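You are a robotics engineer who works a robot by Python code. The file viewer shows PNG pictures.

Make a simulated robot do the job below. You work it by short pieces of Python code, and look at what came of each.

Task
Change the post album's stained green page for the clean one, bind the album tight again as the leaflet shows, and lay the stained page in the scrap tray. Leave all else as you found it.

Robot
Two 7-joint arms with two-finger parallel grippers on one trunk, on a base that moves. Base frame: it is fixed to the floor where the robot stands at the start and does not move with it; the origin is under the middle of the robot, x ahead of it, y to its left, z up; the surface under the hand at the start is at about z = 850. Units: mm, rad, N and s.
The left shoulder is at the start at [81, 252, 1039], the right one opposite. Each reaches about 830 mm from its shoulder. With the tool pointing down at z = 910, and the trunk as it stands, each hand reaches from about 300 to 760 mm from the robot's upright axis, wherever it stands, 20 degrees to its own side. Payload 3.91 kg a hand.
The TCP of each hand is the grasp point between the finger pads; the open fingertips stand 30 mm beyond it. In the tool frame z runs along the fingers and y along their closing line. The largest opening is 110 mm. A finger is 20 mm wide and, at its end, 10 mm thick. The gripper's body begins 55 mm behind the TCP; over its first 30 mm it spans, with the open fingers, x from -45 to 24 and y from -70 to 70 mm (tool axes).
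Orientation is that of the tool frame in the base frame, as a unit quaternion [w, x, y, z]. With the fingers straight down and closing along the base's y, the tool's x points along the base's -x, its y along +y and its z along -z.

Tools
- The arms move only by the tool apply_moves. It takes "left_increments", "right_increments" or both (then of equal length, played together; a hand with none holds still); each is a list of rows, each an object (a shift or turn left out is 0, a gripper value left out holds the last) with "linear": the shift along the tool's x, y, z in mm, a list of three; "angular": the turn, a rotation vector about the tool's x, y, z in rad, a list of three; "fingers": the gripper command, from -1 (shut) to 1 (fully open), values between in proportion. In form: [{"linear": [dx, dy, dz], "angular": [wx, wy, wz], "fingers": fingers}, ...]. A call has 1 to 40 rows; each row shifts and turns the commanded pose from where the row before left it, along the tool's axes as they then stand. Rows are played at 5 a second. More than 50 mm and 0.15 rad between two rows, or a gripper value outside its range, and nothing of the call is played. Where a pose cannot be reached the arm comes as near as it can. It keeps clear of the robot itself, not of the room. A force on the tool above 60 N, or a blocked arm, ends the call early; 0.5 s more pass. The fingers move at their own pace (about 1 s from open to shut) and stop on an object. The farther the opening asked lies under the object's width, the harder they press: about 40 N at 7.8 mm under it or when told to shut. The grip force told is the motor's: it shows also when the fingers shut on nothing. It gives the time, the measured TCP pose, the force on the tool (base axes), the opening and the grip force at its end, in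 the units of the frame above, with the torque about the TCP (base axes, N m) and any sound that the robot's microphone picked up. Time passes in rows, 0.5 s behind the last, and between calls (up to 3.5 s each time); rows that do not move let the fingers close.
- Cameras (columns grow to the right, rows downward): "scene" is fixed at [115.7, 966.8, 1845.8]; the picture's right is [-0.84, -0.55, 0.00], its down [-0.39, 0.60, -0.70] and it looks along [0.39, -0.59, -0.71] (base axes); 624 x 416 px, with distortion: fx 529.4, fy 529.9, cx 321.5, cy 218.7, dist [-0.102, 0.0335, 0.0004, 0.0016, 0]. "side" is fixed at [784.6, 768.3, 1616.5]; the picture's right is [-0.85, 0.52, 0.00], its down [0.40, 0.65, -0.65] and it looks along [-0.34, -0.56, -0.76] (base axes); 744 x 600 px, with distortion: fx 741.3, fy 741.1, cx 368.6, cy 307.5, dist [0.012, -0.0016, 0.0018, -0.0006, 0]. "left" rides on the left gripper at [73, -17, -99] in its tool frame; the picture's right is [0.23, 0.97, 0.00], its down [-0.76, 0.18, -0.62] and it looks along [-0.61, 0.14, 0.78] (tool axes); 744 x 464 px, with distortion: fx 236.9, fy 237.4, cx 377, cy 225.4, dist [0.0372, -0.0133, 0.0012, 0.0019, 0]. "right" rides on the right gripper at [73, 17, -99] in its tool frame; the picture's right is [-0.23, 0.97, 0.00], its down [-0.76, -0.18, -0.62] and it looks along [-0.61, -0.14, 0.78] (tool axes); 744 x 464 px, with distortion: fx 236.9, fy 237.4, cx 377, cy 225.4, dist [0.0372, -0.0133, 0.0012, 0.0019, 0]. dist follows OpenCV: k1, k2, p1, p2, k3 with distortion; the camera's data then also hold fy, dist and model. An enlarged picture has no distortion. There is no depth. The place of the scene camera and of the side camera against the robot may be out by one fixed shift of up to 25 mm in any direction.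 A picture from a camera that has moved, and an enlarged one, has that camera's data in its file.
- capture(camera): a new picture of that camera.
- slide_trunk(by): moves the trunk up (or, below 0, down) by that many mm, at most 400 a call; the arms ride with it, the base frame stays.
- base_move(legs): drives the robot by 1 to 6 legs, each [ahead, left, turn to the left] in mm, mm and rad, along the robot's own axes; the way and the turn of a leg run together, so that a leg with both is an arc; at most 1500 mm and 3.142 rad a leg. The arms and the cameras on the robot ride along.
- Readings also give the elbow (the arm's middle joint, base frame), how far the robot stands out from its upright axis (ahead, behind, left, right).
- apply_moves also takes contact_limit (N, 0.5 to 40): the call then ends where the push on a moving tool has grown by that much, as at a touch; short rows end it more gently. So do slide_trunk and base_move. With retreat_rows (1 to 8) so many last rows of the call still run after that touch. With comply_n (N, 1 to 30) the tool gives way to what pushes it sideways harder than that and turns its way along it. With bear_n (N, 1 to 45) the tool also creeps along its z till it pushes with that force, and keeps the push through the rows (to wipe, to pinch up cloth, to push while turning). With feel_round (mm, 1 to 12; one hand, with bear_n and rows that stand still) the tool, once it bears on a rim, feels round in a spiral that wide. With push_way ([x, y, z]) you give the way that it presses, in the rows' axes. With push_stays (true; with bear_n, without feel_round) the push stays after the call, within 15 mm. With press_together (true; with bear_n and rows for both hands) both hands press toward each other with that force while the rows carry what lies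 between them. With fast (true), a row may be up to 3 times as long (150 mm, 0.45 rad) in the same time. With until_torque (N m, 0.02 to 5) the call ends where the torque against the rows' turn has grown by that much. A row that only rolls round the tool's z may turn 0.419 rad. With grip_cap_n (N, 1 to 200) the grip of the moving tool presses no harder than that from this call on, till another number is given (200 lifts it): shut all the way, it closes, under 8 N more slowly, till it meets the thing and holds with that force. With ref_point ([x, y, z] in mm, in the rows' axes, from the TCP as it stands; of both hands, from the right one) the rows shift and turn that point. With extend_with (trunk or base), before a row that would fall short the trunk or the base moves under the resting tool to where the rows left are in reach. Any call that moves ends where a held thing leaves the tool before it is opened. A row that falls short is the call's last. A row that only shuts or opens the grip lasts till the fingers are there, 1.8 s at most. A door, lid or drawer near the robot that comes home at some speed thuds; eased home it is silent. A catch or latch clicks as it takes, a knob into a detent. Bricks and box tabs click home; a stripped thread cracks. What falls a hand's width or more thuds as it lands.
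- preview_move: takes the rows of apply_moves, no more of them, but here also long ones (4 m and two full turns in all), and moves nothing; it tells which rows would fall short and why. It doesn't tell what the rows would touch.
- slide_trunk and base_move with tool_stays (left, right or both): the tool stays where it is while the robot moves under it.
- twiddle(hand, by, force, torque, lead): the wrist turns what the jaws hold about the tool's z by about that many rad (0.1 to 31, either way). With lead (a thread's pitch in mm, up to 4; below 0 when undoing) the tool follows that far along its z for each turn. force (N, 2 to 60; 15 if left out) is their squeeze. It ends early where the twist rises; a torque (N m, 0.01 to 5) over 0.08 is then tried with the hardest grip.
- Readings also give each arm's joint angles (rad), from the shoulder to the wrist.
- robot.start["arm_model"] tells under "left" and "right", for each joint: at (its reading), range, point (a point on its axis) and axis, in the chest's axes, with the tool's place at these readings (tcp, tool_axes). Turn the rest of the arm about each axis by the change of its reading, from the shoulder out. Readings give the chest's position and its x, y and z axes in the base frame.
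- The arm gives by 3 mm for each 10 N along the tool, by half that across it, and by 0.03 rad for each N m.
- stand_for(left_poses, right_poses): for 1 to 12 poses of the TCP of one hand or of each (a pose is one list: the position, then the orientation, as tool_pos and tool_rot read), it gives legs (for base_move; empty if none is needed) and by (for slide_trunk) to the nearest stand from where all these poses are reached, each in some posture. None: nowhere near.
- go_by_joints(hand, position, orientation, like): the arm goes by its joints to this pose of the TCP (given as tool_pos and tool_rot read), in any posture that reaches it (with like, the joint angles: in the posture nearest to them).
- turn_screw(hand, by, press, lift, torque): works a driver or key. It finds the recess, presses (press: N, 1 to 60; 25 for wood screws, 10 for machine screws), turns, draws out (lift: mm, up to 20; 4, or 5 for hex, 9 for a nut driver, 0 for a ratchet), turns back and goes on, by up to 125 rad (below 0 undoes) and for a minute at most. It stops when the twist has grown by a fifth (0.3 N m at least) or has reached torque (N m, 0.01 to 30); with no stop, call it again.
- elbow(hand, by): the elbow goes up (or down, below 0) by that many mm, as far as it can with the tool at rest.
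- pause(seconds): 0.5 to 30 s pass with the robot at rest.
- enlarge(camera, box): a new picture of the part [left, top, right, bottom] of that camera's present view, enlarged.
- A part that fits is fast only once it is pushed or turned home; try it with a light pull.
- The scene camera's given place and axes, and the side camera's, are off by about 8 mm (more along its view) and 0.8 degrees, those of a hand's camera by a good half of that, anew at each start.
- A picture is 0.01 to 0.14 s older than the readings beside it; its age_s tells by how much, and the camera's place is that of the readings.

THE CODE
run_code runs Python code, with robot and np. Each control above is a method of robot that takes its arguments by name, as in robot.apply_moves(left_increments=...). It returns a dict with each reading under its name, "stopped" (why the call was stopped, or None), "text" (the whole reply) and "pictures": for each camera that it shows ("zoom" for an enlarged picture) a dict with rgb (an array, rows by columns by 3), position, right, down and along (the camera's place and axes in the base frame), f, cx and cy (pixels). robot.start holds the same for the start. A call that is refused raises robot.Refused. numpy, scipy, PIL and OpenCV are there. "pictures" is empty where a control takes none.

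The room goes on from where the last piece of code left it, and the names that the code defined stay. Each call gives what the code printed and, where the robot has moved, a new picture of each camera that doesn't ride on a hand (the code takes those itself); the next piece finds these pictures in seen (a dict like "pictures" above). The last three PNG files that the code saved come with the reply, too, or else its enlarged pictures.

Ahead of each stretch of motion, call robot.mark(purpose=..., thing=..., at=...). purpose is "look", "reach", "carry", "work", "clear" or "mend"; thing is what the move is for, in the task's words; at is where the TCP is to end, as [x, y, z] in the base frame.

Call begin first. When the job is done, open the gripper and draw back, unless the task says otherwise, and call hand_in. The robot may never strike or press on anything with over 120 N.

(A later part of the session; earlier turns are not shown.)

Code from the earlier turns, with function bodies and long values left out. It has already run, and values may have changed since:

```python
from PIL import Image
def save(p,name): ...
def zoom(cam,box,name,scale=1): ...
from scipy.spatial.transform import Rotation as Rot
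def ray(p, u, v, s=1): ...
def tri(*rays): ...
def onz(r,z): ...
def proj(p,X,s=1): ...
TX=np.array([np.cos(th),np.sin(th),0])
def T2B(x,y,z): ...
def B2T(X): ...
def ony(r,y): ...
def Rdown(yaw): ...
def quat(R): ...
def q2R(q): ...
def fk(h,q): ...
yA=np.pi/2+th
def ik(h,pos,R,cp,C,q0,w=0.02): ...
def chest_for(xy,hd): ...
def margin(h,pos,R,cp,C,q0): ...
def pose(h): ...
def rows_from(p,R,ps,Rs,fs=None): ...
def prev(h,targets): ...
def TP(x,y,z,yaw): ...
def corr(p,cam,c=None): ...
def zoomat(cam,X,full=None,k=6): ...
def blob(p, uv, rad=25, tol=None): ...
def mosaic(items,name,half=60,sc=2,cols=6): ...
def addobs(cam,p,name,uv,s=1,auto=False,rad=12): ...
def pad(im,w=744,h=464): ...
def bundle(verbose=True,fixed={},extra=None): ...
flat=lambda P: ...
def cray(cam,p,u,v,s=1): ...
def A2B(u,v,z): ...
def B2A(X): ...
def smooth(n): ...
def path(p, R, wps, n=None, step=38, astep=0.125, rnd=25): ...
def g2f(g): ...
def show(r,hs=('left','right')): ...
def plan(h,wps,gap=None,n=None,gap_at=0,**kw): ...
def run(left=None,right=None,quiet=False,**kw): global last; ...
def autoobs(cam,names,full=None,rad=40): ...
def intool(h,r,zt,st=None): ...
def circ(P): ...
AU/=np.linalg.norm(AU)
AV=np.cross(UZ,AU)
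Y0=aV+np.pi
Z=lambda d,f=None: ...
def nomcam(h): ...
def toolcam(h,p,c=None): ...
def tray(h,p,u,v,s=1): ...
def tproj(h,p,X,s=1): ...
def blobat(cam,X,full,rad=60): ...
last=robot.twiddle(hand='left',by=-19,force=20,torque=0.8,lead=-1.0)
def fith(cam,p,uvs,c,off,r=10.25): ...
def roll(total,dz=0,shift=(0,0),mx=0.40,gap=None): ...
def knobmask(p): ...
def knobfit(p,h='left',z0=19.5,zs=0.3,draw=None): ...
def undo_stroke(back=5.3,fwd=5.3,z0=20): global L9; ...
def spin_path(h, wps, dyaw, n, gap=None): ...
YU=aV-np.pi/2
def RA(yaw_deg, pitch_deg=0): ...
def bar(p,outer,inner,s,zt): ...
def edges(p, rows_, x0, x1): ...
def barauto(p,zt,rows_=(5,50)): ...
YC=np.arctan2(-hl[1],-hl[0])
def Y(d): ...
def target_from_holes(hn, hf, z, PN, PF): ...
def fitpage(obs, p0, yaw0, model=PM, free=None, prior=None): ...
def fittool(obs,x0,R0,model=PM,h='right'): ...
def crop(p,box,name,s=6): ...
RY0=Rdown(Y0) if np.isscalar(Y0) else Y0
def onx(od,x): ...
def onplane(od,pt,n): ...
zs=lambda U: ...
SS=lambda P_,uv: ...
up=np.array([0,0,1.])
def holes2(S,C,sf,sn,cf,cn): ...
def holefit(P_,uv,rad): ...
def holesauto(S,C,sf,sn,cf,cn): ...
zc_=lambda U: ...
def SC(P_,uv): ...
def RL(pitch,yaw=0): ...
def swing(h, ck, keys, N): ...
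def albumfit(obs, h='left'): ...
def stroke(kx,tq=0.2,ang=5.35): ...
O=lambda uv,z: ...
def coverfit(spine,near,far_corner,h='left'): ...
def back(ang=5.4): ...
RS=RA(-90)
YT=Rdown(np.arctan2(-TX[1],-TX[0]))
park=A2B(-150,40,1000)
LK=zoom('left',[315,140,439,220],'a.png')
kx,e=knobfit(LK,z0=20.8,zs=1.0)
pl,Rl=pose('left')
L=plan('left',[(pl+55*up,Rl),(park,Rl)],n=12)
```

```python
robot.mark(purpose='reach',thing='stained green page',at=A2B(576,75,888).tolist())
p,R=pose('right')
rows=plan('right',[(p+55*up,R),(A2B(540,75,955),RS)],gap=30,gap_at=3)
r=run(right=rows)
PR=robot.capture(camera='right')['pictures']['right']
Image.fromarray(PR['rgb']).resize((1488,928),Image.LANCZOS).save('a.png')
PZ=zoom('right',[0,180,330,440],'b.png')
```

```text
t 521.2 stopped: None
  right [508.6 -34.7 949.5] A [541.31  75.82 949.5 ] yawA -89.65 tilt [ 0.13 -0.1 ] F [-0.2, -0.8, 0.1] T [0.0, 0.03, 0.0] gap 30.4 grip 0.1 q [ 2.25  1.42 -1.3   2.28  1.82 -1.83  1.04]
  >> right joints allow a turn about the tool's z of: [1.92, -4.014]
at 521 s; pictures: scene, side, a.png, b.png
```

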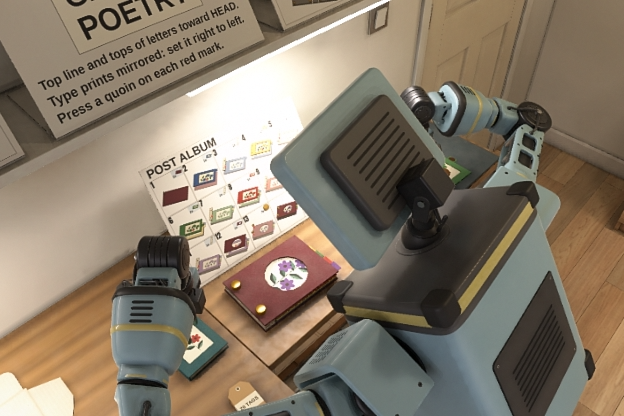

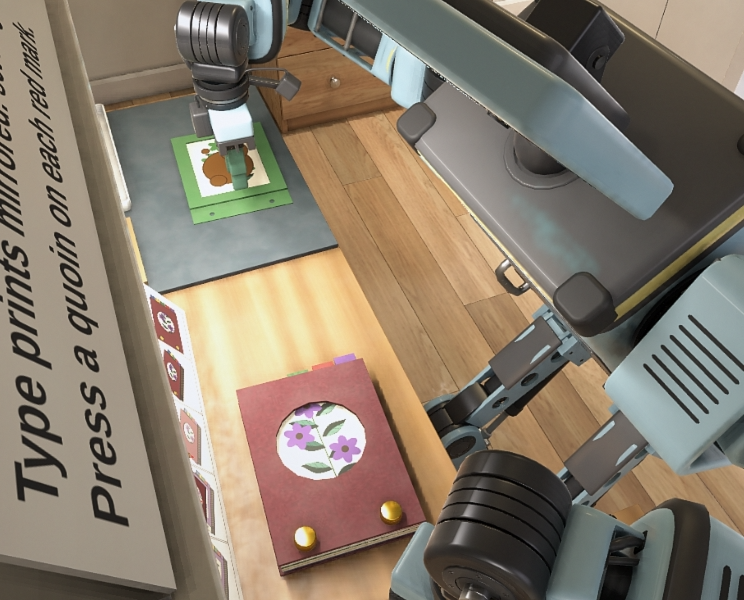

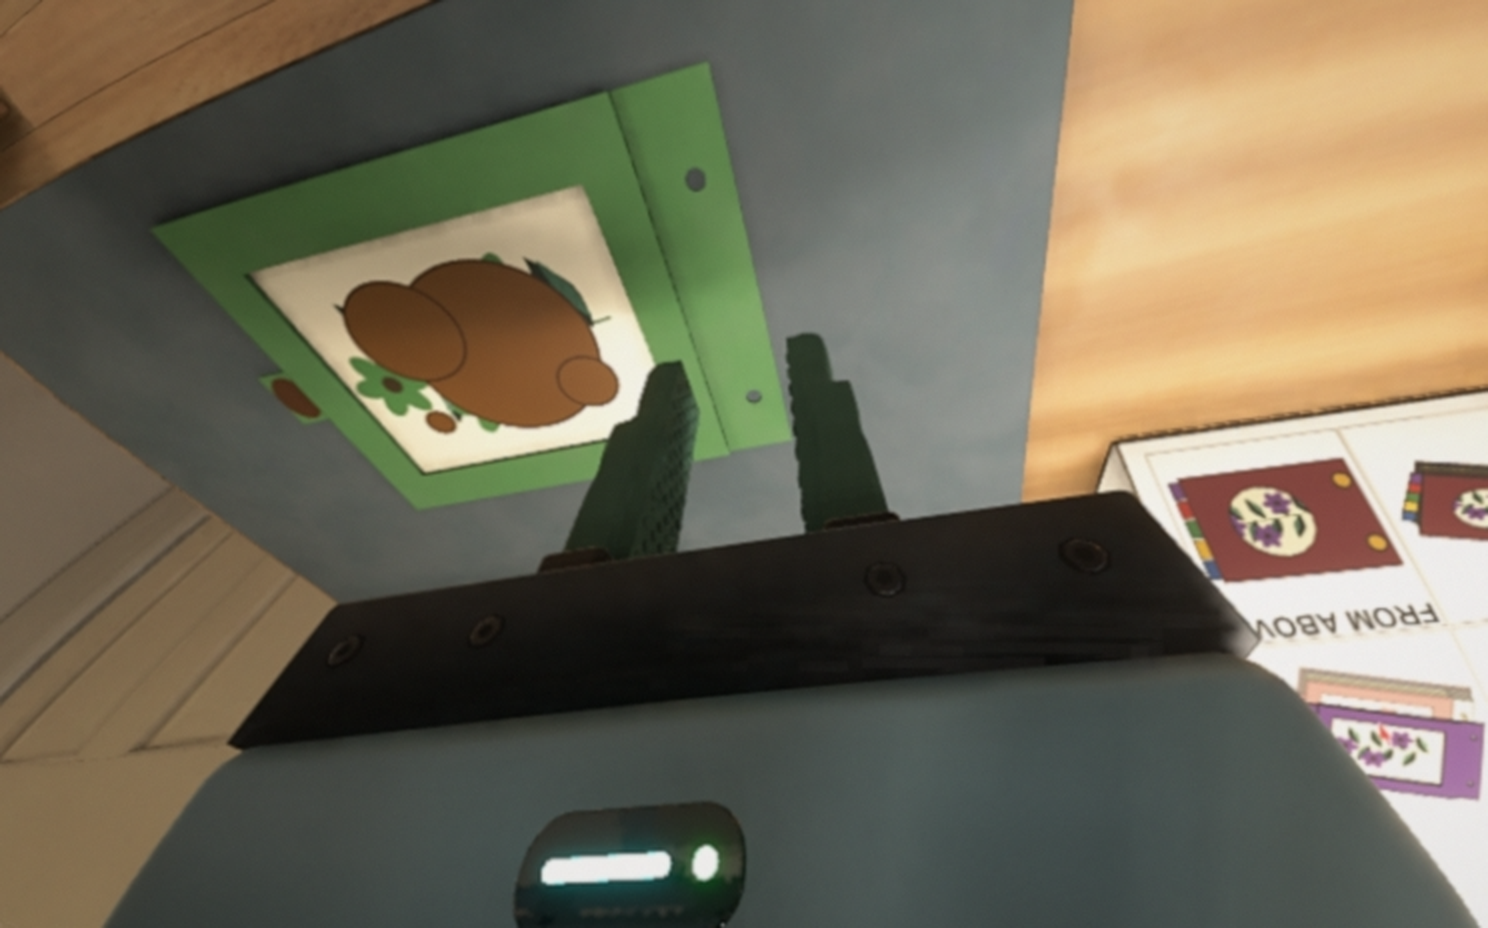

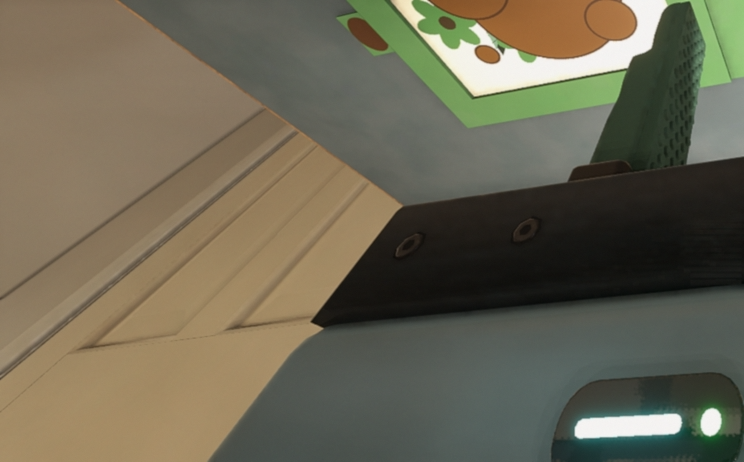

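```python
ZS=zoom('side',[70,85,230,235],'a.png')
ZR=zoom('right',[60,15,420,270],'b.png')
```

```text
at 521 s; pictures: a.png, b.png
```

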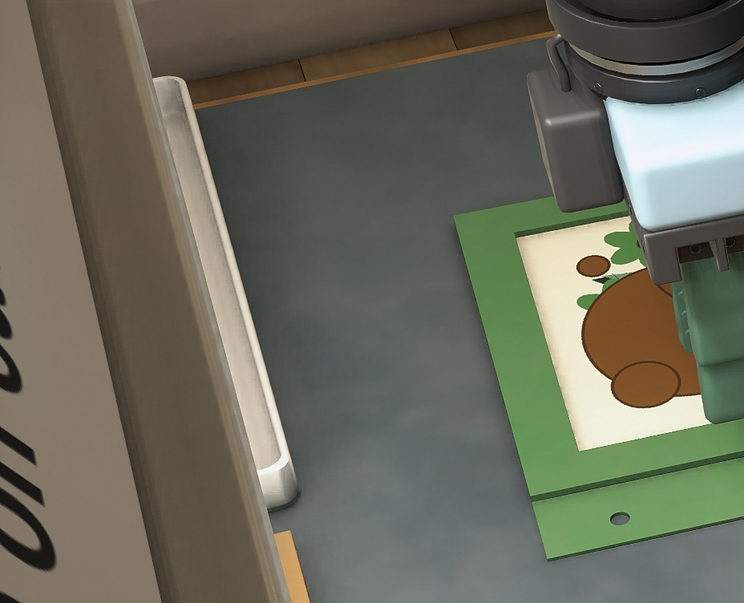

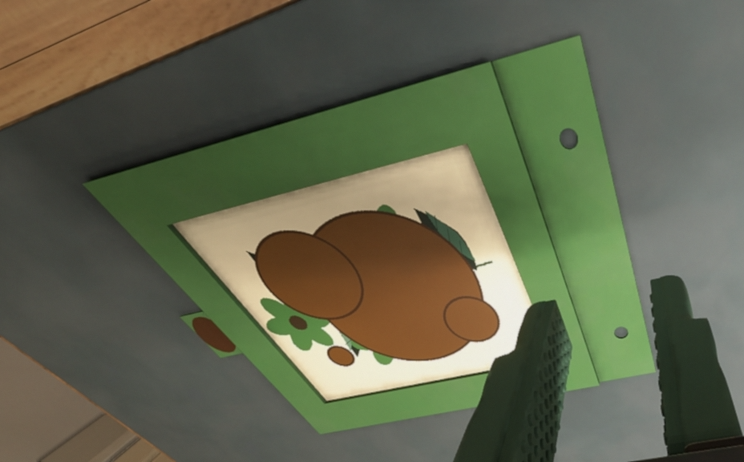

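```python
for nm,uv,z in [('spine near',(580,36),858.3),('spine far',(654,372),858.3),('frame near',(491,62),861.5),('frame far',(599,386),861.5),('fore near',(84,184),861.5),('fore far',(321,434),861.5),('win near sp',(467,145),861.5),('win near fore',(169,224),861.5),('win far fore',(326,403),861.5),('tab1',(180,317),858.5),('tab2',(221,358),858.5)]:
    X=onz(cray('right',ZR,*uv),z); print(nm,B2A(X).round(1),B2T(X).round(1))
for nm,uv,z in [('spine far',(547,559),858.3),('frame far',(530,496),861.5),('fore far',(454,215),861.5),('rim near-left',(291,462),874),('rim mid',(240,270),874),('rim near-right',(185,83),874),('rim left',(262,474),874),('rim right',(160,77),874),('base',(298,495),857),('base l',(272,511),857),('inner floor',(262,468),859),('batten',(292,532),864)]:
    X=onz(cray('side',ZS,*uv),z); print('S',nm,B2A(X).round(1),B2T(X).round(1))
```

```text
spine near [535.8   0.7 858.3] [432.2  62.5 858.3]
spine far [535.5 148.9 858.3] [580.2  55.4 858.3]
frame near [567.9   0.8 861.5] [430.8  30.5 861.5]
frame far [566.9 149.6 861.5] [579.4  24.  861.5]
fore near [746.5   2.3 861.5] [ 423.4 -148.   861.5]
fore far [743.8 150.3 861.5] [ 571.3 -152.7  861.5]
win near sp [587.2  22.9 861.5] [451.9  10.1 861.5]
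win near fore [726.2  23.3 861.5] [ 445.4 -128.8  861.5]
win far fore [724.7 128.5 861.5] [ 550.5 -132.5  861.5]
tab1 [764.   63.7 858.5] [ 483.8 -168.5  858.5]
tab2 [763.4  89.7 858.5] [ 509.8 -169.3  858.5]
S spine far [533.1 149.6 858.3] [581.1  57.8 858.3]
S frame far [564.8 149.6 861.5] [579.5  26.1 861.5]
S fore far [741.4 149.4 861.5] [ 570.5 -150.3  861.5]
S rim near-left [595.9 228.8 874. ] [657.1  -8.9 874. ]
S rim mid [715.2 233.6 874. ] [ 656.  -128.2  874. ]
S rim near-right [848.3 241.  874. ] [ 656.7 -261.6  874. ]
S rim left [592.7 239.6 874. ] [668.   -6.2 874. ]
S rim right [855.9 250.4 874. ] [ 665.7 -269.7  874. ]
S base [597.6 230.1 857. ] [658.3 -10.7 857. ]
S base l [591.8 240.2 857. ] [668.7  -5.4 857. ]
S inner floor [614.4 240.7 859. ] [668. -28. 859.]
S batten [569.9 234.1 864. ] [663.6  16.9 864. ]
at 521 s; pictures: none, as the robot has not moved
```

```python
rows=plan('right',[(A2B(577.3,75,915),RS),(A2B(577.3,75,896.3),RS)],n=7,rnd=15)
r=run(right=rows)
ZB=zoom('right',[305,150,445,260],'a.png')
```

```text
t 522.9 stopped: None
  right [501.3 -70.6 894.4] A [577.94  76.62 894.4 ] yawA -90.22 tilt [ 0.02 -0.23] F [-0.4, 0.0, 0.1] T [-0.04, -0.02, 0.01] gap 30.4 grip 0.1 q [ 2.12  1.55 -1.36  2.29  1.69 -1.7   0.89]
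  >> right joints allow a turn about the tool's z of: [2.094, -3.84]
at 523 s; pictures: scene, side, a.png
```

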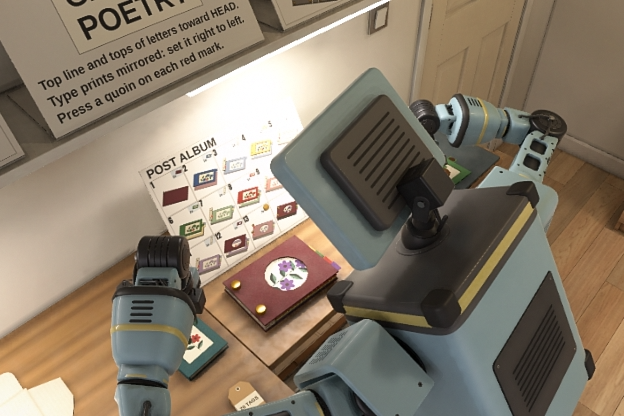

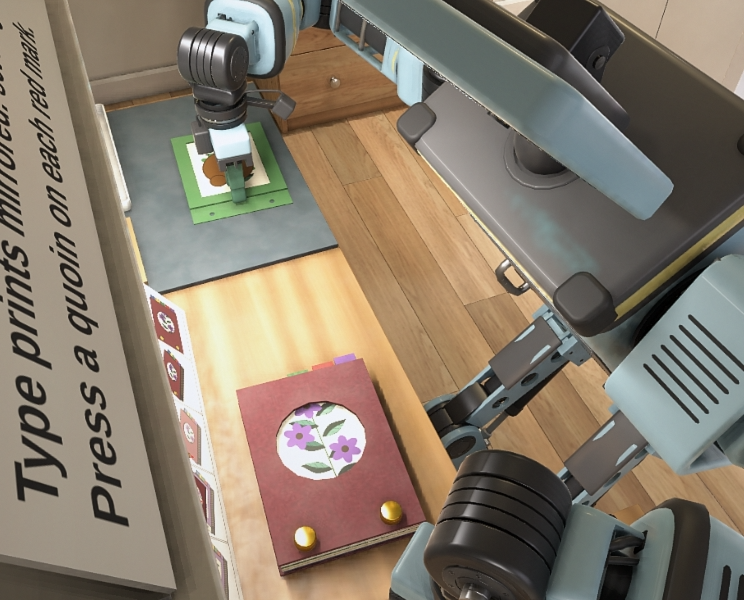

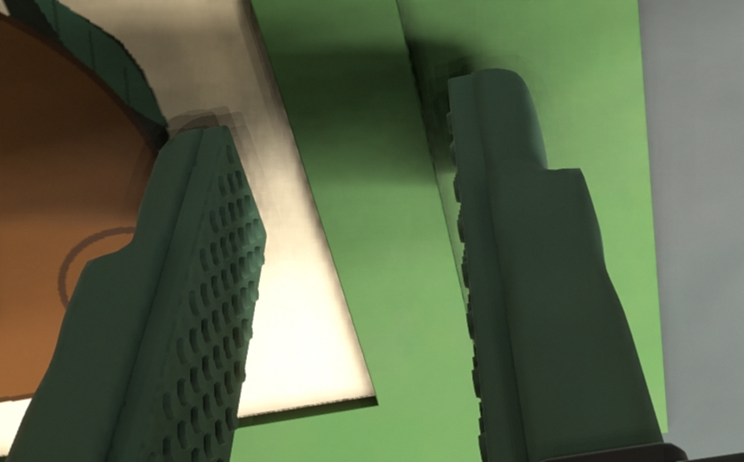

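```python
zt=894.4-861.5
E=[onz(tray('right',ZB,*uv),zt) for uv in [(252,5),(377,400),(397,5),(464,290)]]
for e in E: print(e.round(2))
yl=np.interp(0,[E[1][0],E[0][0]],[E[1][1],E[0][1]]); yr=np.interp(0,[E[3][0],E[2][0]],[E[3][1],E[2][1]])
print(yl,yr,(yl+yr)/2)
dy=(yl+yr)/2
assert abs(dy)<3
r=run(right=[{'linear':[0,float(dy),2.5]},Z(2),Z(1.5),Z(1.0),Z(1.0)],contact_limit=2.5)
ZB=zoom('right',[305,150,445,260],'a.png')
```

```text
[24.47 -7.79 32.9 ]
[-49.5   -7.73  32.9 ]
[20.19 11.1  32.9 ]
[-28.69  11.63  32.9 ]
-7.769910883890831 11.317011099161943 1.7735501076355562
t 524.5 stopped: stopped in row 5 (right hand): the force on the tool changed by as much as was asked; the commanded pose now lies on the row's line, as far along as the tool got
  right [501.5 -67.7 889.3] A [575.06  76.18 889.3 ] yawA -90.22 tilt [-0.1  -0.13] F [0.2, 0.5, 0.6] T [0.03, 0.02, 0.01] gap 30.4 grip 0.1 q [ 2.11  1.54 -1.37  2.29  1.67 -1.69  0.9 ]
  >> right joints allow a turn about the tool's z of: [2.094, -3.84]
  >> stopped in row 5 (right hand): the force on the tool changed by as much as was asked; the commanded pose now lies on the row's line, as far along as the tool got
at 524 s; pictures: scene, side, a.png
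```

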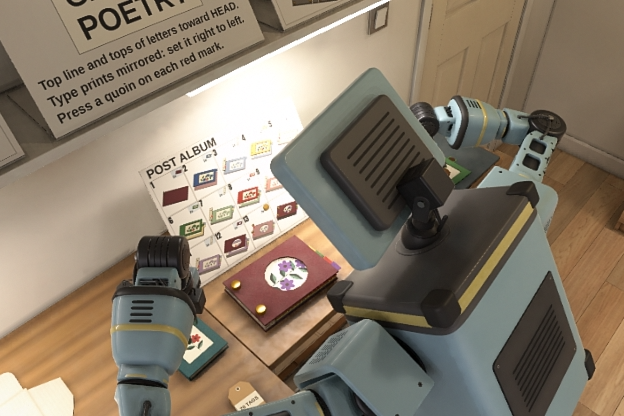

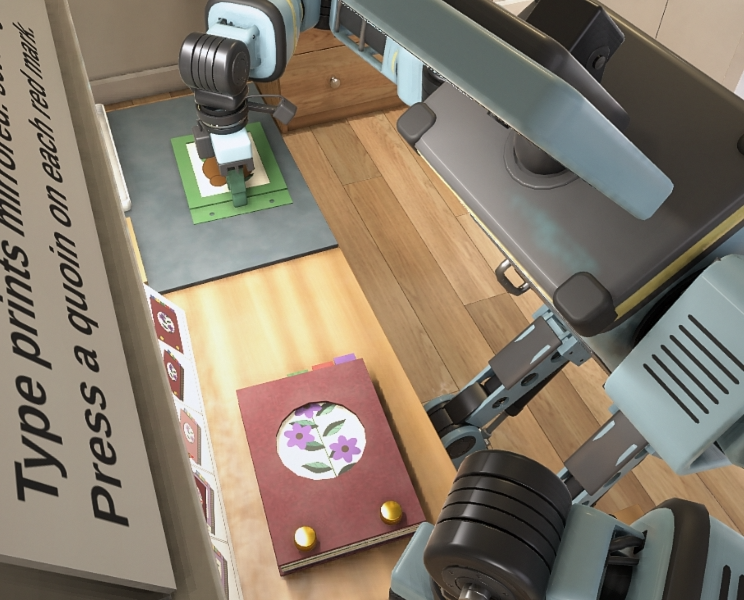

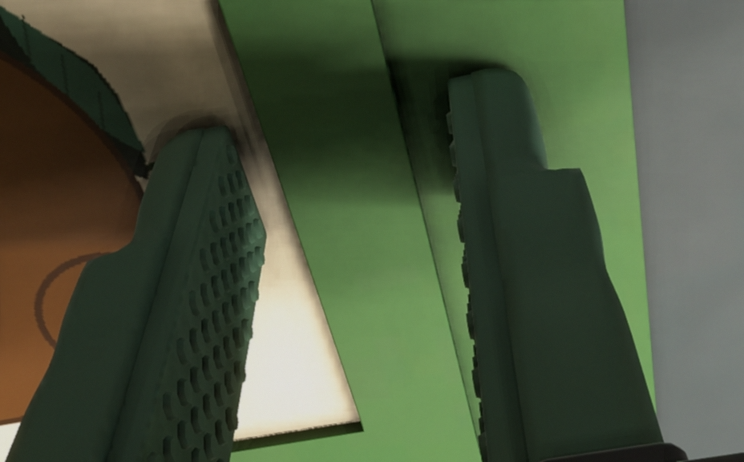

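```python
zt=27.5
E=[onz(tray('right',ZB,*uv),zt) for uv in [(221,5),(362,425),(373,5),(470,410)]]
yl=np.interp(0,[E[1][0],E[0][0]],[E[1][1],E[0][1]]); yr=np.interp(0,[E[3][0],E[2][0]],[E[3][1],E[2][1]])
dy=(yl+yr)/2; print(yl,yr,dy)
assert abs(dy)<2.5
r=run(right=[{'linear':[0,float(dy),0],'fingers':g2f(24)},{'fingers':-1}])
ZB=zoom('right',[305,150,445,260],'a.png')
Image.fromarray(robot.capture(camera='right')['pictures']['right']['rgb']).save('b.png')
```

```text
-10.469608766232977 8.521474248936627 -0.9740672586481747
t 525.1 stopped: None
  right [501.  -68.5 890.2] A [575.95  75.87 890.2 ] yawA -90.11 tilt [ 0.01 -0.11] F [0.8, 0.7, 3.1] T [0.02, 0.0, 0.0] gap 17.9 grip 40.2 q [ 2.11  1.55 -1.37  2.29  1.67 -1.69  0.9 ]
  >> right joints allow a turn about the tool's z of: [2.094, -3.84]
at 525 s; pictures: scene, side, a.png, b.png
```

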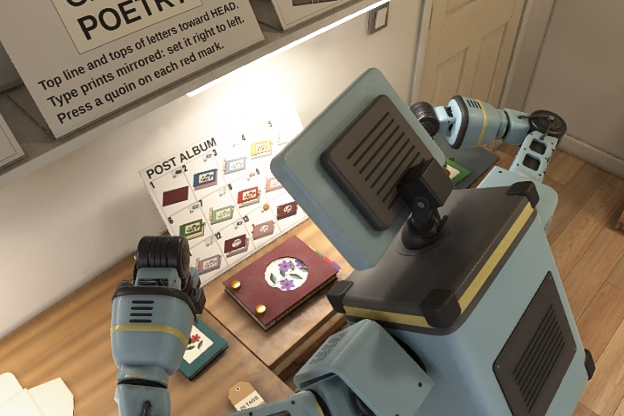

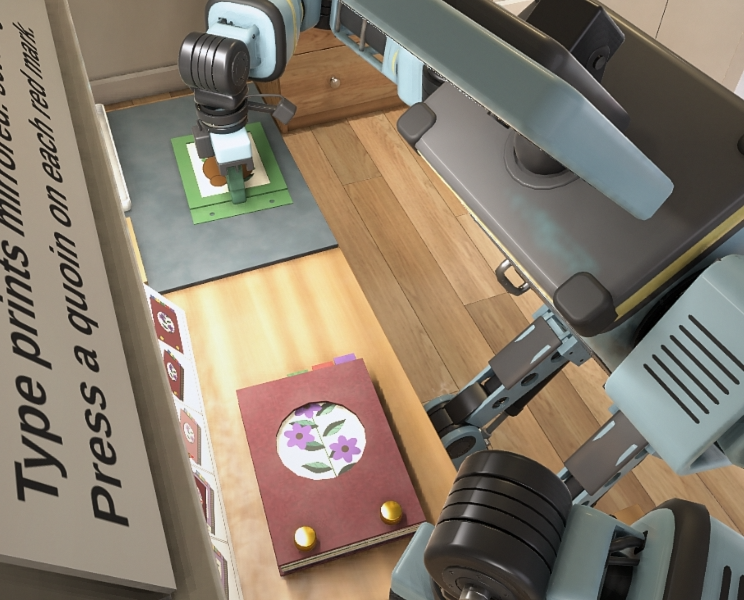

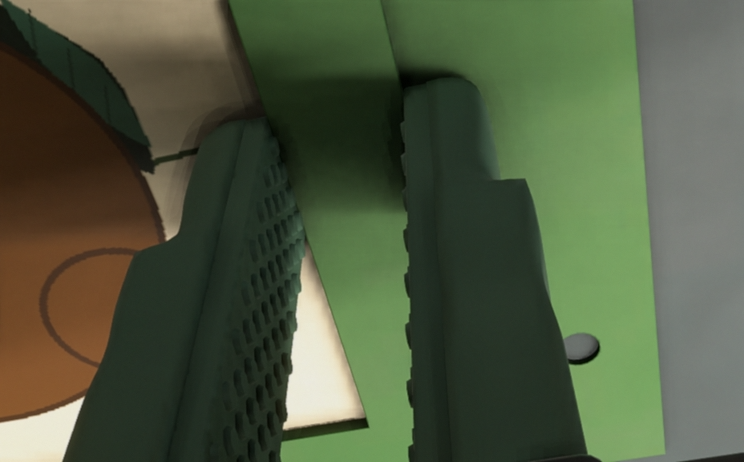

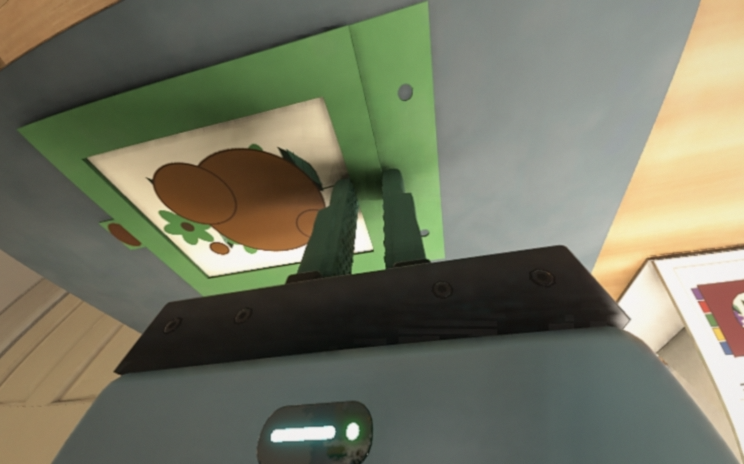

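```python
tgt=T2B(745,-69,893)
robot.mark(purpose='carry',thing='stained green page',at=tgt.tolist())
p,R=pose('right'); print(B2T(p))
RT=Rot.from_rotvec(up*(YC-YU)).as_matrix()@R
mid=T2B(560,-15,922)
rows=plan('right',[(p+14*up,R),(mid,RT)],n=10,rnd=12)
r=run(right=rows)
ZS2=zoom('side',[70,85,290,245],'a.png')
PR2=robot.capture(camera='right')['pictures']['right']; Image.fromarray(PR2['rgb']).save('b.png')
```

```text
[505.32  18.66 890.2 ]
t 527.4 stopped: None
  right [ 548.7 -112.   921.7] A [607.86 131.99 921.7 ] yawA -87.92 tilt [0.1  0.13] F [0.1, 0.1, 0.0] T [0.04, 0.0, -0.01] gap 17.9 grip 39.6 q [ 2.13  1.46 -1.3   2.04  1.68 -1.78  0.7 ]
  >> right joints allow a turn about the tool's z of: [2.269, -3.665]
at 527 s; pictures: scene, side, a.png, b.png
```

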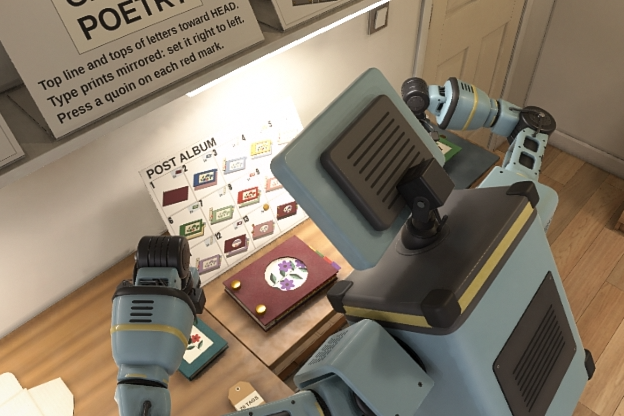

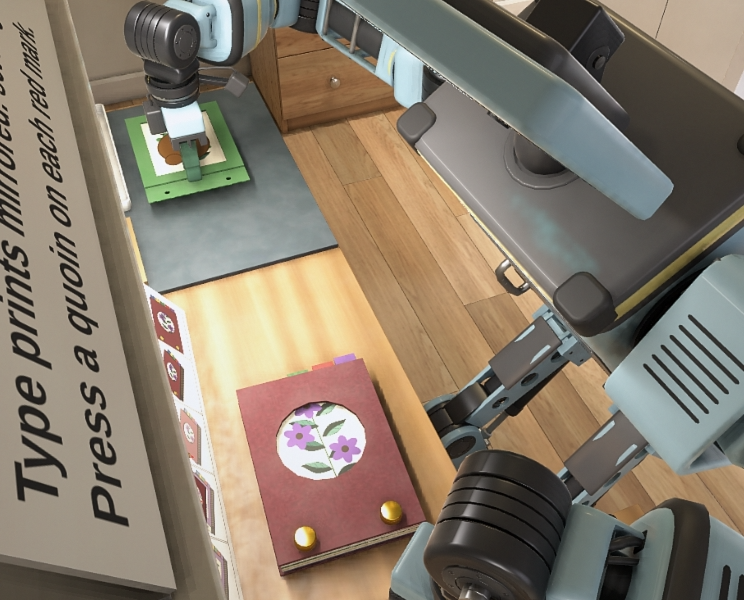

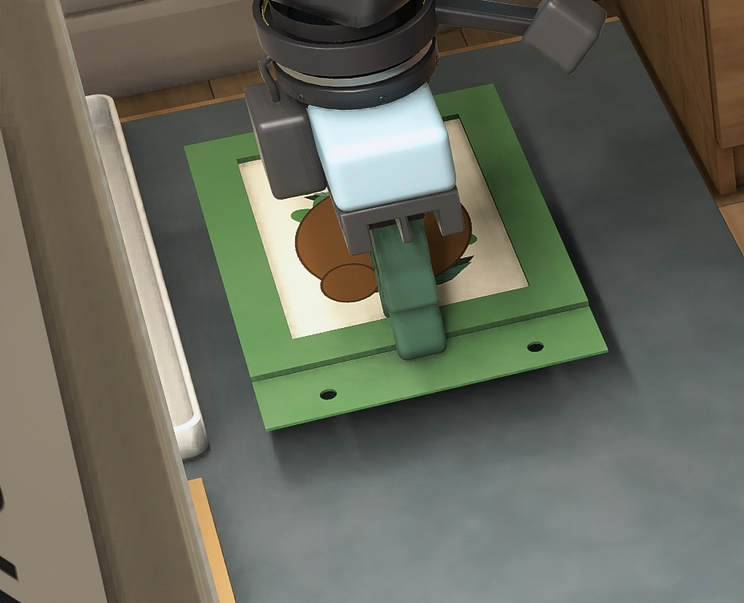

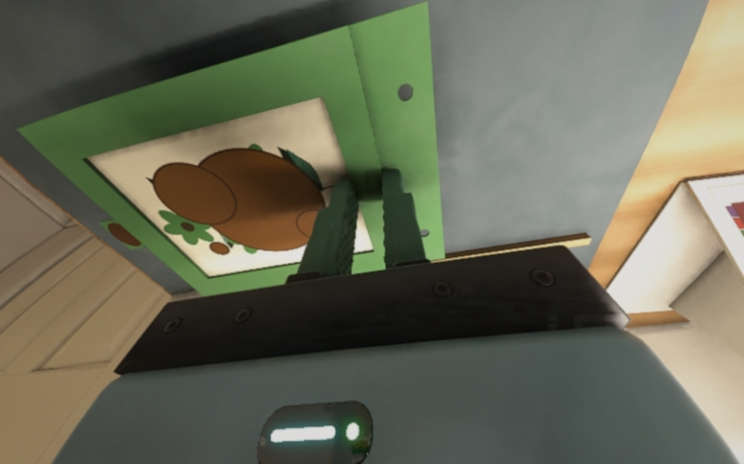

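```python
rows=plan('right',[(T2B(745,-69,920),RT)],n=12)
r=run(right=rows)
print(B2T(pose('right')[0]), r['right_elbow'])
ZS2=zoom('side',[70,85,230,235],'a.png')
PR2=robot.capture(camera='right')['pictures']['right']; Image.fromarray(PR2['rgb']).resize((1488,928),Image.LANCZOS).save('b.png')
```

```text
t 530.1 stopped: None
  right [ 722.2 -194.2  918.9] A [649.75 319.35 918.9 ] yawA -87.24 tilt [-0.11 -0.02] F [-0.1, 0.5, -0.7] T [0.05, -0.02, -0.01] gap 17.9 grip 39.7 q [ 2.18  0.99 -1.35  1.12  1.48 -1.79  0.22]
  >> right joints allow a turn about the tool's z of: [2.793, -3.142]
[744.83 -67.14 918.9 ] [418.5, -180.1, 1047.2]
at 530 s; pictures: scene, side, a.png, b.png
```

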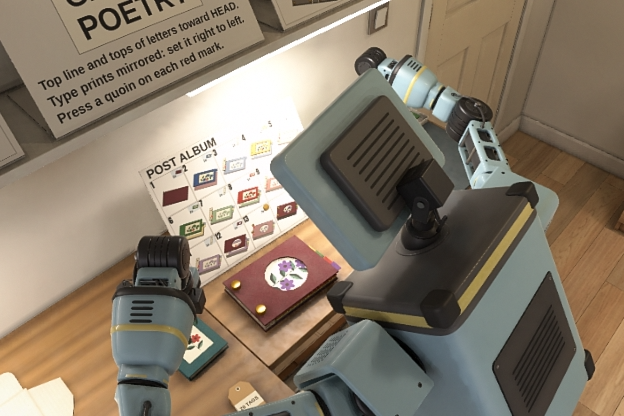

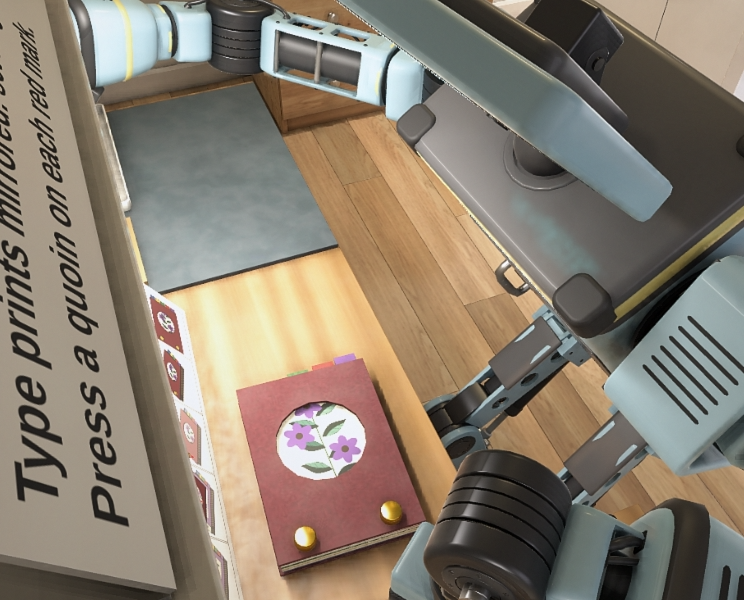

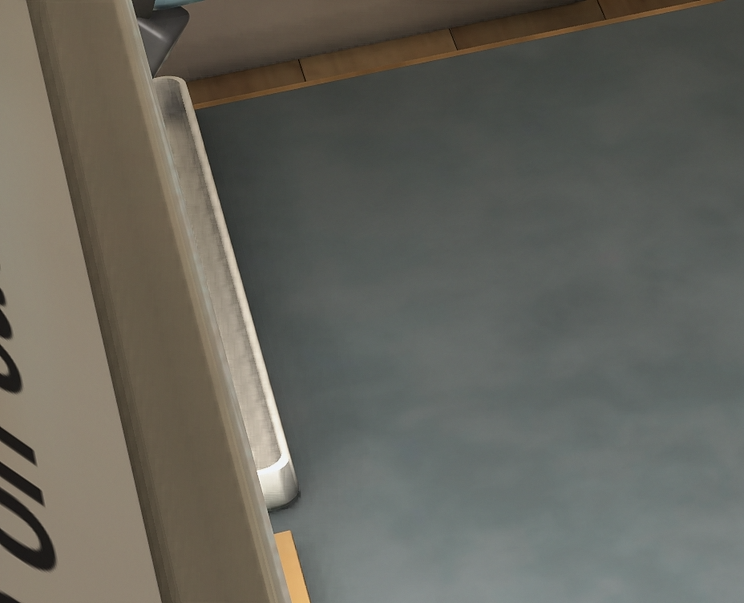

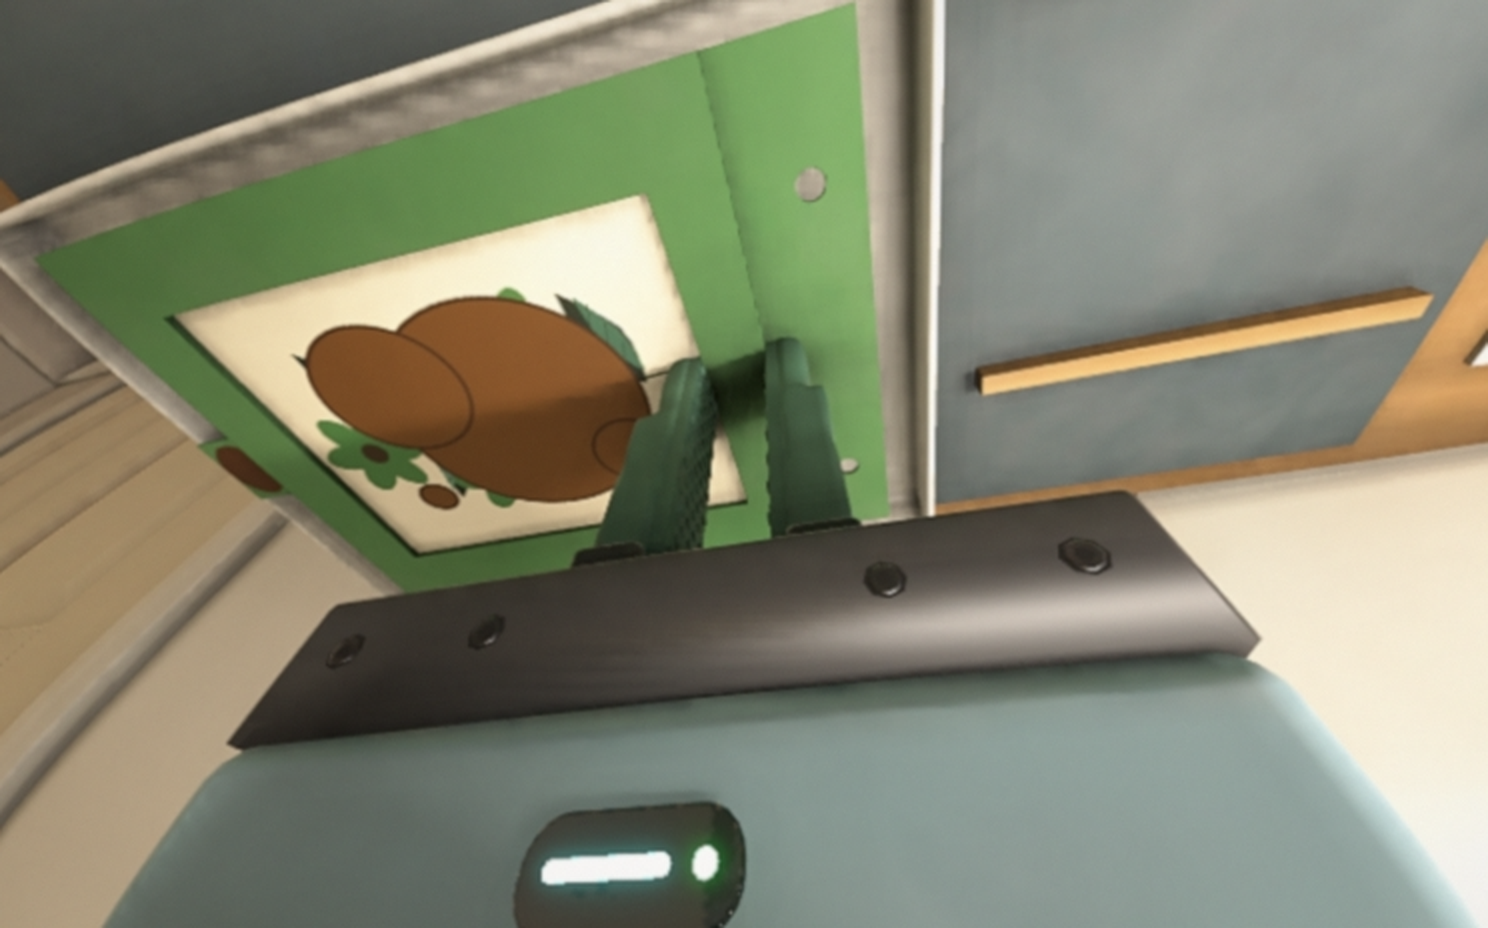

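```python
zr=918.9-874
def TP(u,v,z): return onz(tray('right',PR2,u/2-0.25,v/2-0.25),z).round(1)
print('left rim inner',TP(930,50,zr),TP(926,480,zr),'outer',TP(945,50,zr),TP(936,480,zr))
print('left floor edge',TP(903,50,918.9-859),TP(914,480,918.9-859))
print('near rim inner',TP(600,25,zr),TP(100,197,zr),'outer',TP(600,5,zr),TP(100,178,zr))
print('right rim outer',TP(100,358,zr),TP(340,562,zr),'inner',TP(104,350,zr),TP(345,557,zr))
print('page',TP(856,4,32),TP(888,515,32),TP(37,260,29),TP(200,446,32),TP(255,498,32))
print('far floor edge',TP(900,503,918.9-859))
ZT=zoom('right',[0,95,220,310],'a.png'); ZT2=zoom('right',[410,200,500,270],'b.png')
```

```text
left rim inner [63.8 59.3 44.9] [-69.5  58.4  44.9] outer [63.  62.6 44.9] [-70.3  62.3  44.9]
left floor edge [64.8 56.8 59.9] [-83.   57.3  59.9]
near rim inner [ 84.5 -11.8  44.9] [  83.2 -157.1   44.9] outer [ 87.5 -10.4  44.9] [  86.8 -152.5   44.9]
right rim outer [  45.4 -206.4   44.9] [ -61.5 -206.7   44.9] inner [  47.4 -202.1   44.9] [ -59.  -201.9   44.9]
page [74.7 41.6 32. ] [-72.3  40.7  32. ] [  74.5 -169.3   29. ] [  13.6 -186.4   32. ] [ -10.8 -188.9   32. ]
far floor edge [-96.1  50.8  59.9]
at 530 s; pictures: a.png, b.png
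```

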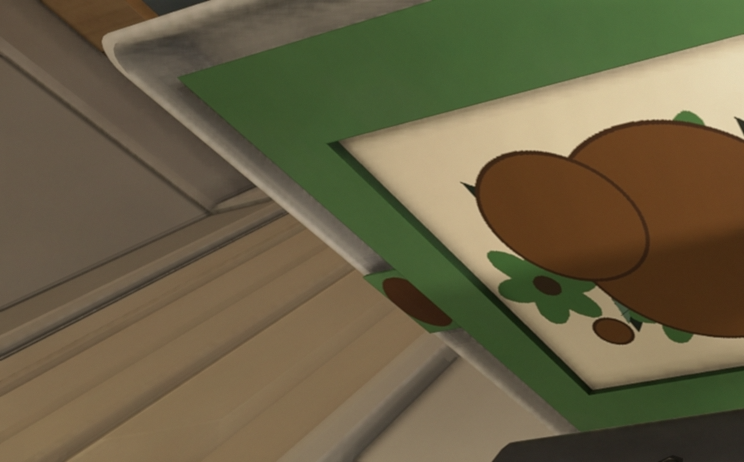

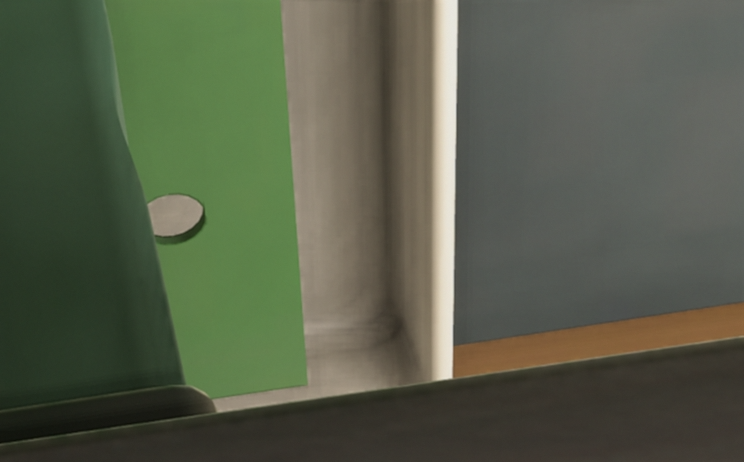

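```python
r=run(right=[{'linear':[-2.5,0.6,3]},{'linear':[-3,0.7,6]},{'linear':[-1,0.2,6]},Z(4)],quiet=True)
print(pose('right')[0], r['right_contact_force'], r['stopped'], r['right_finger_gap'])
r=run(right=[Z(2.5),Z(2),Z(1.5),Z(1.5),Z(1.2),Z(1.2),Z(1.0),Z(1.0)],contact_limit=2.5)
PR3=robot.capture(camera='right')['pictures']['right']; Image.fromarray(PR3['rgb']).resize((1488,928),Image.LANCZOS).save('b.png')
```

```text
[ 729.  -193.7  901.3] [0.4, -0.6, -0.4] None 17.9
t 533.0 stopped: stopped in row 6 (right hand): the force on the tool changed by as much as was asked; the commanded pose now lies on the row's line, as far along as the tool got
  right [ 729.1 -192.9  893.5] A [646.96 325.8  893.5 ] yawA -87.35 tilt [ 0.02 -0.11] F [-0.3, 0.8, 0.7] T [-0.03, 0.03, 0.01] gap 17.9 grip 40.1 q [ 2.13  0.97 -1.35  1.09  1.46 -1.74  0.21]
  >> right joints allow a turn about the tool's z of: [2.793, -3.142]
  >> stopped in row 6 (right hand): the force on the tool changed by as much as was asked; the commanded pose now lies on the row's line, as far along as the tool got
at 533 s; pictures: scene, side, b.png
```

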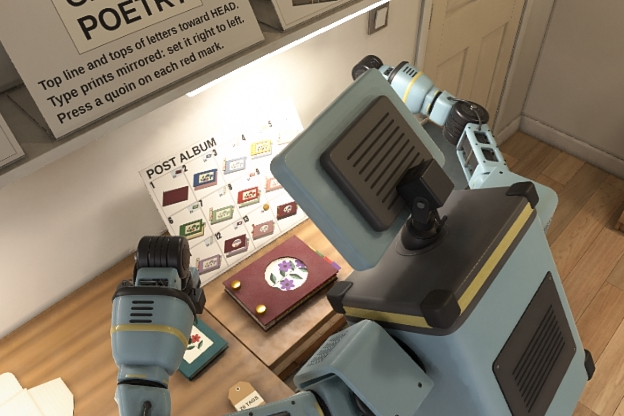

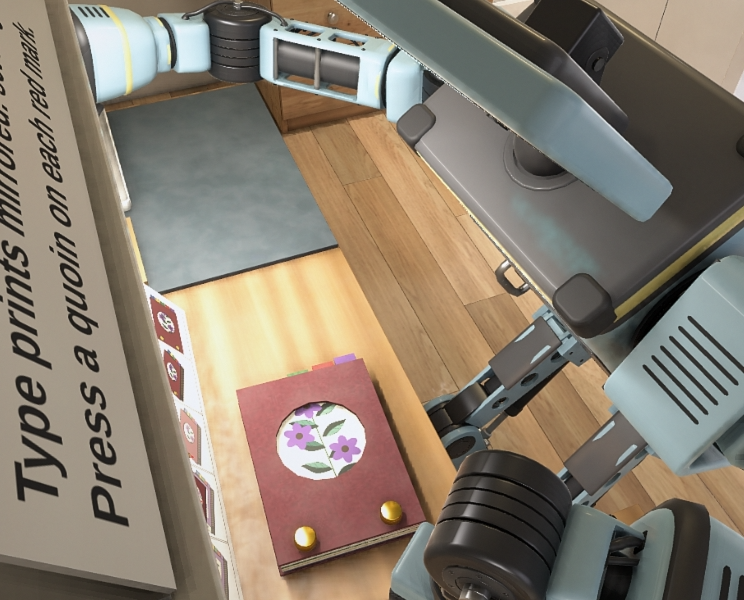

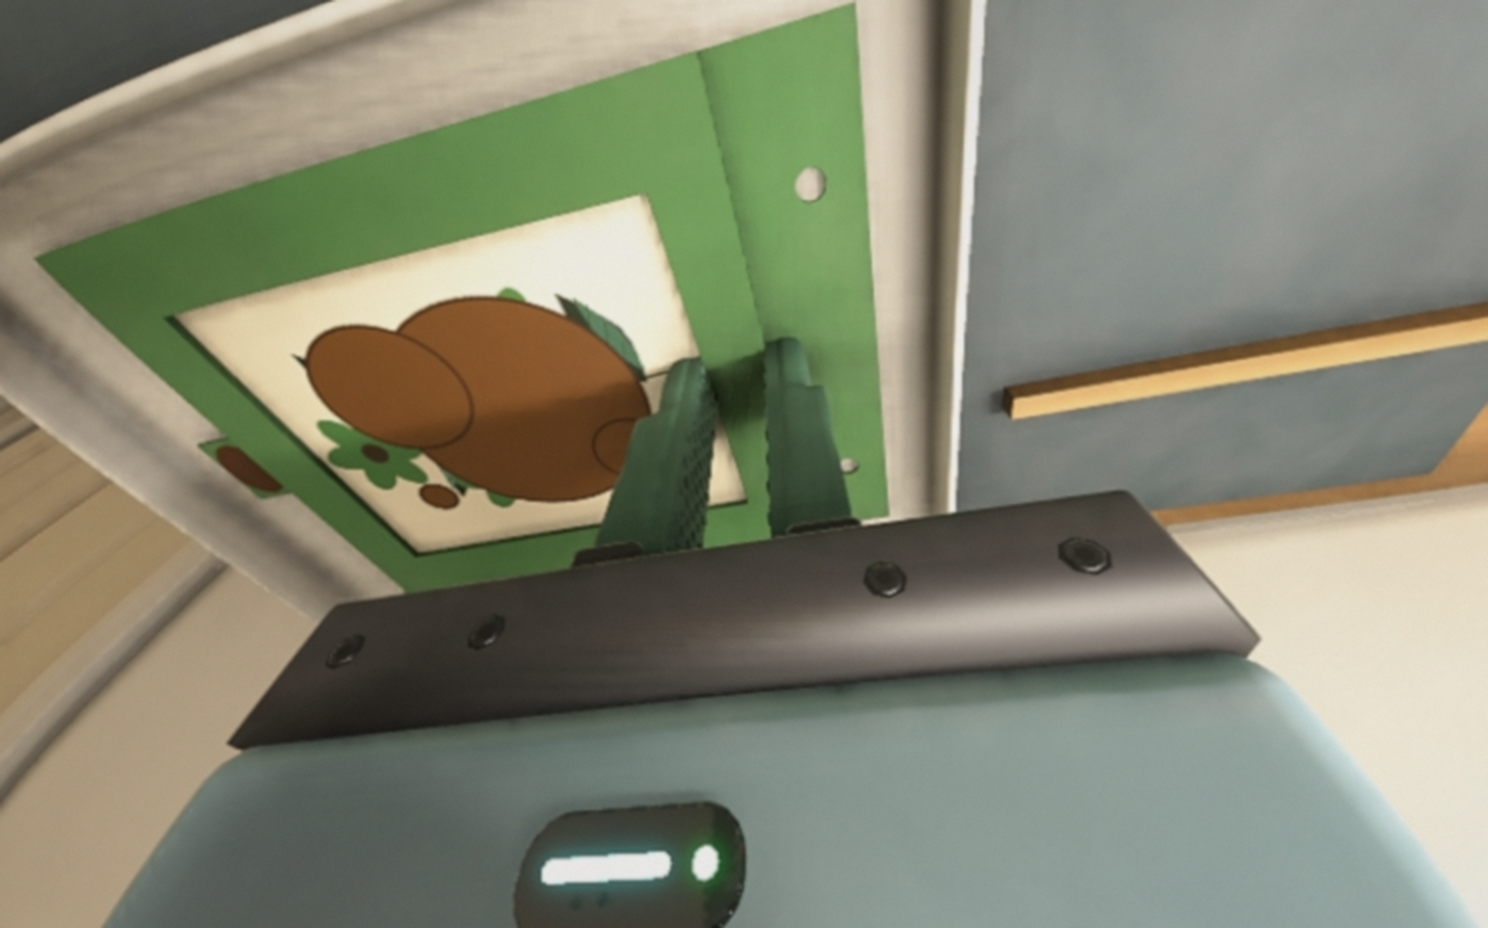

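```python
endp=T2B(560,-20,1010)
robot.mark(purpose='clear',thing='stained green page',at=endp.tolist())
run(right=[Z(-0.8,g2f(31))],quiet=True)
print(last['right_finger_gap'])
p,R=pose('right')
r=run(right=plan('right',[(p+65*up-8*TX,R)],n=4))
PR4=robot.capture(camera='right')['pictures']['right']; Image.fromarray(PR4['rgb']).resize((1488,928),Image.LANCZOS).save('a.png')
if r['stopped'] is None and r['right_grip_force']<2:
    r=run(right=plan('right',[(endp,R)],gap=70))
zoom('side',[220,340,440,590],'b.png')
zoom('scene',[205,220,355,345],'c.png')
```

```text
30.8
t 534.8 stopped: None
  right [ 719.7 -192.7  959.5] A [648.84 316.58 959.5 ] yawA -87.24 tilt [ 0.02 -0.11] F [0.1, 0.0, 0.8] T [0.02, 0.0, -0.02] gap 30.8 grip 0.0 q [ 2.24  0.96 -1.3   1.08  1.45 -1.88  0.21]
  >> right joints allow a turn about the tool's z of: [2.793, -3.142]
t 536.6 stopped: None
  right [ 546.4 -116.4 1007.5] A [ 612.66  130.72 1007.5 ] yawA -87.24 tilt [-0.02  0.11] F [0.5, 0.7, -0.3] T [-0.03, -0.02, -0.01] gap 69.8 grip 0.1 q [ 2.33  1.38 -1.25  1.93  1.79 -2.01  0.7 ]
  >> right joints allow a turn about the tool's z of: [2.269, -3.665]
at 537 s; pictures: scene, side, a.png, b.png, c.png
```

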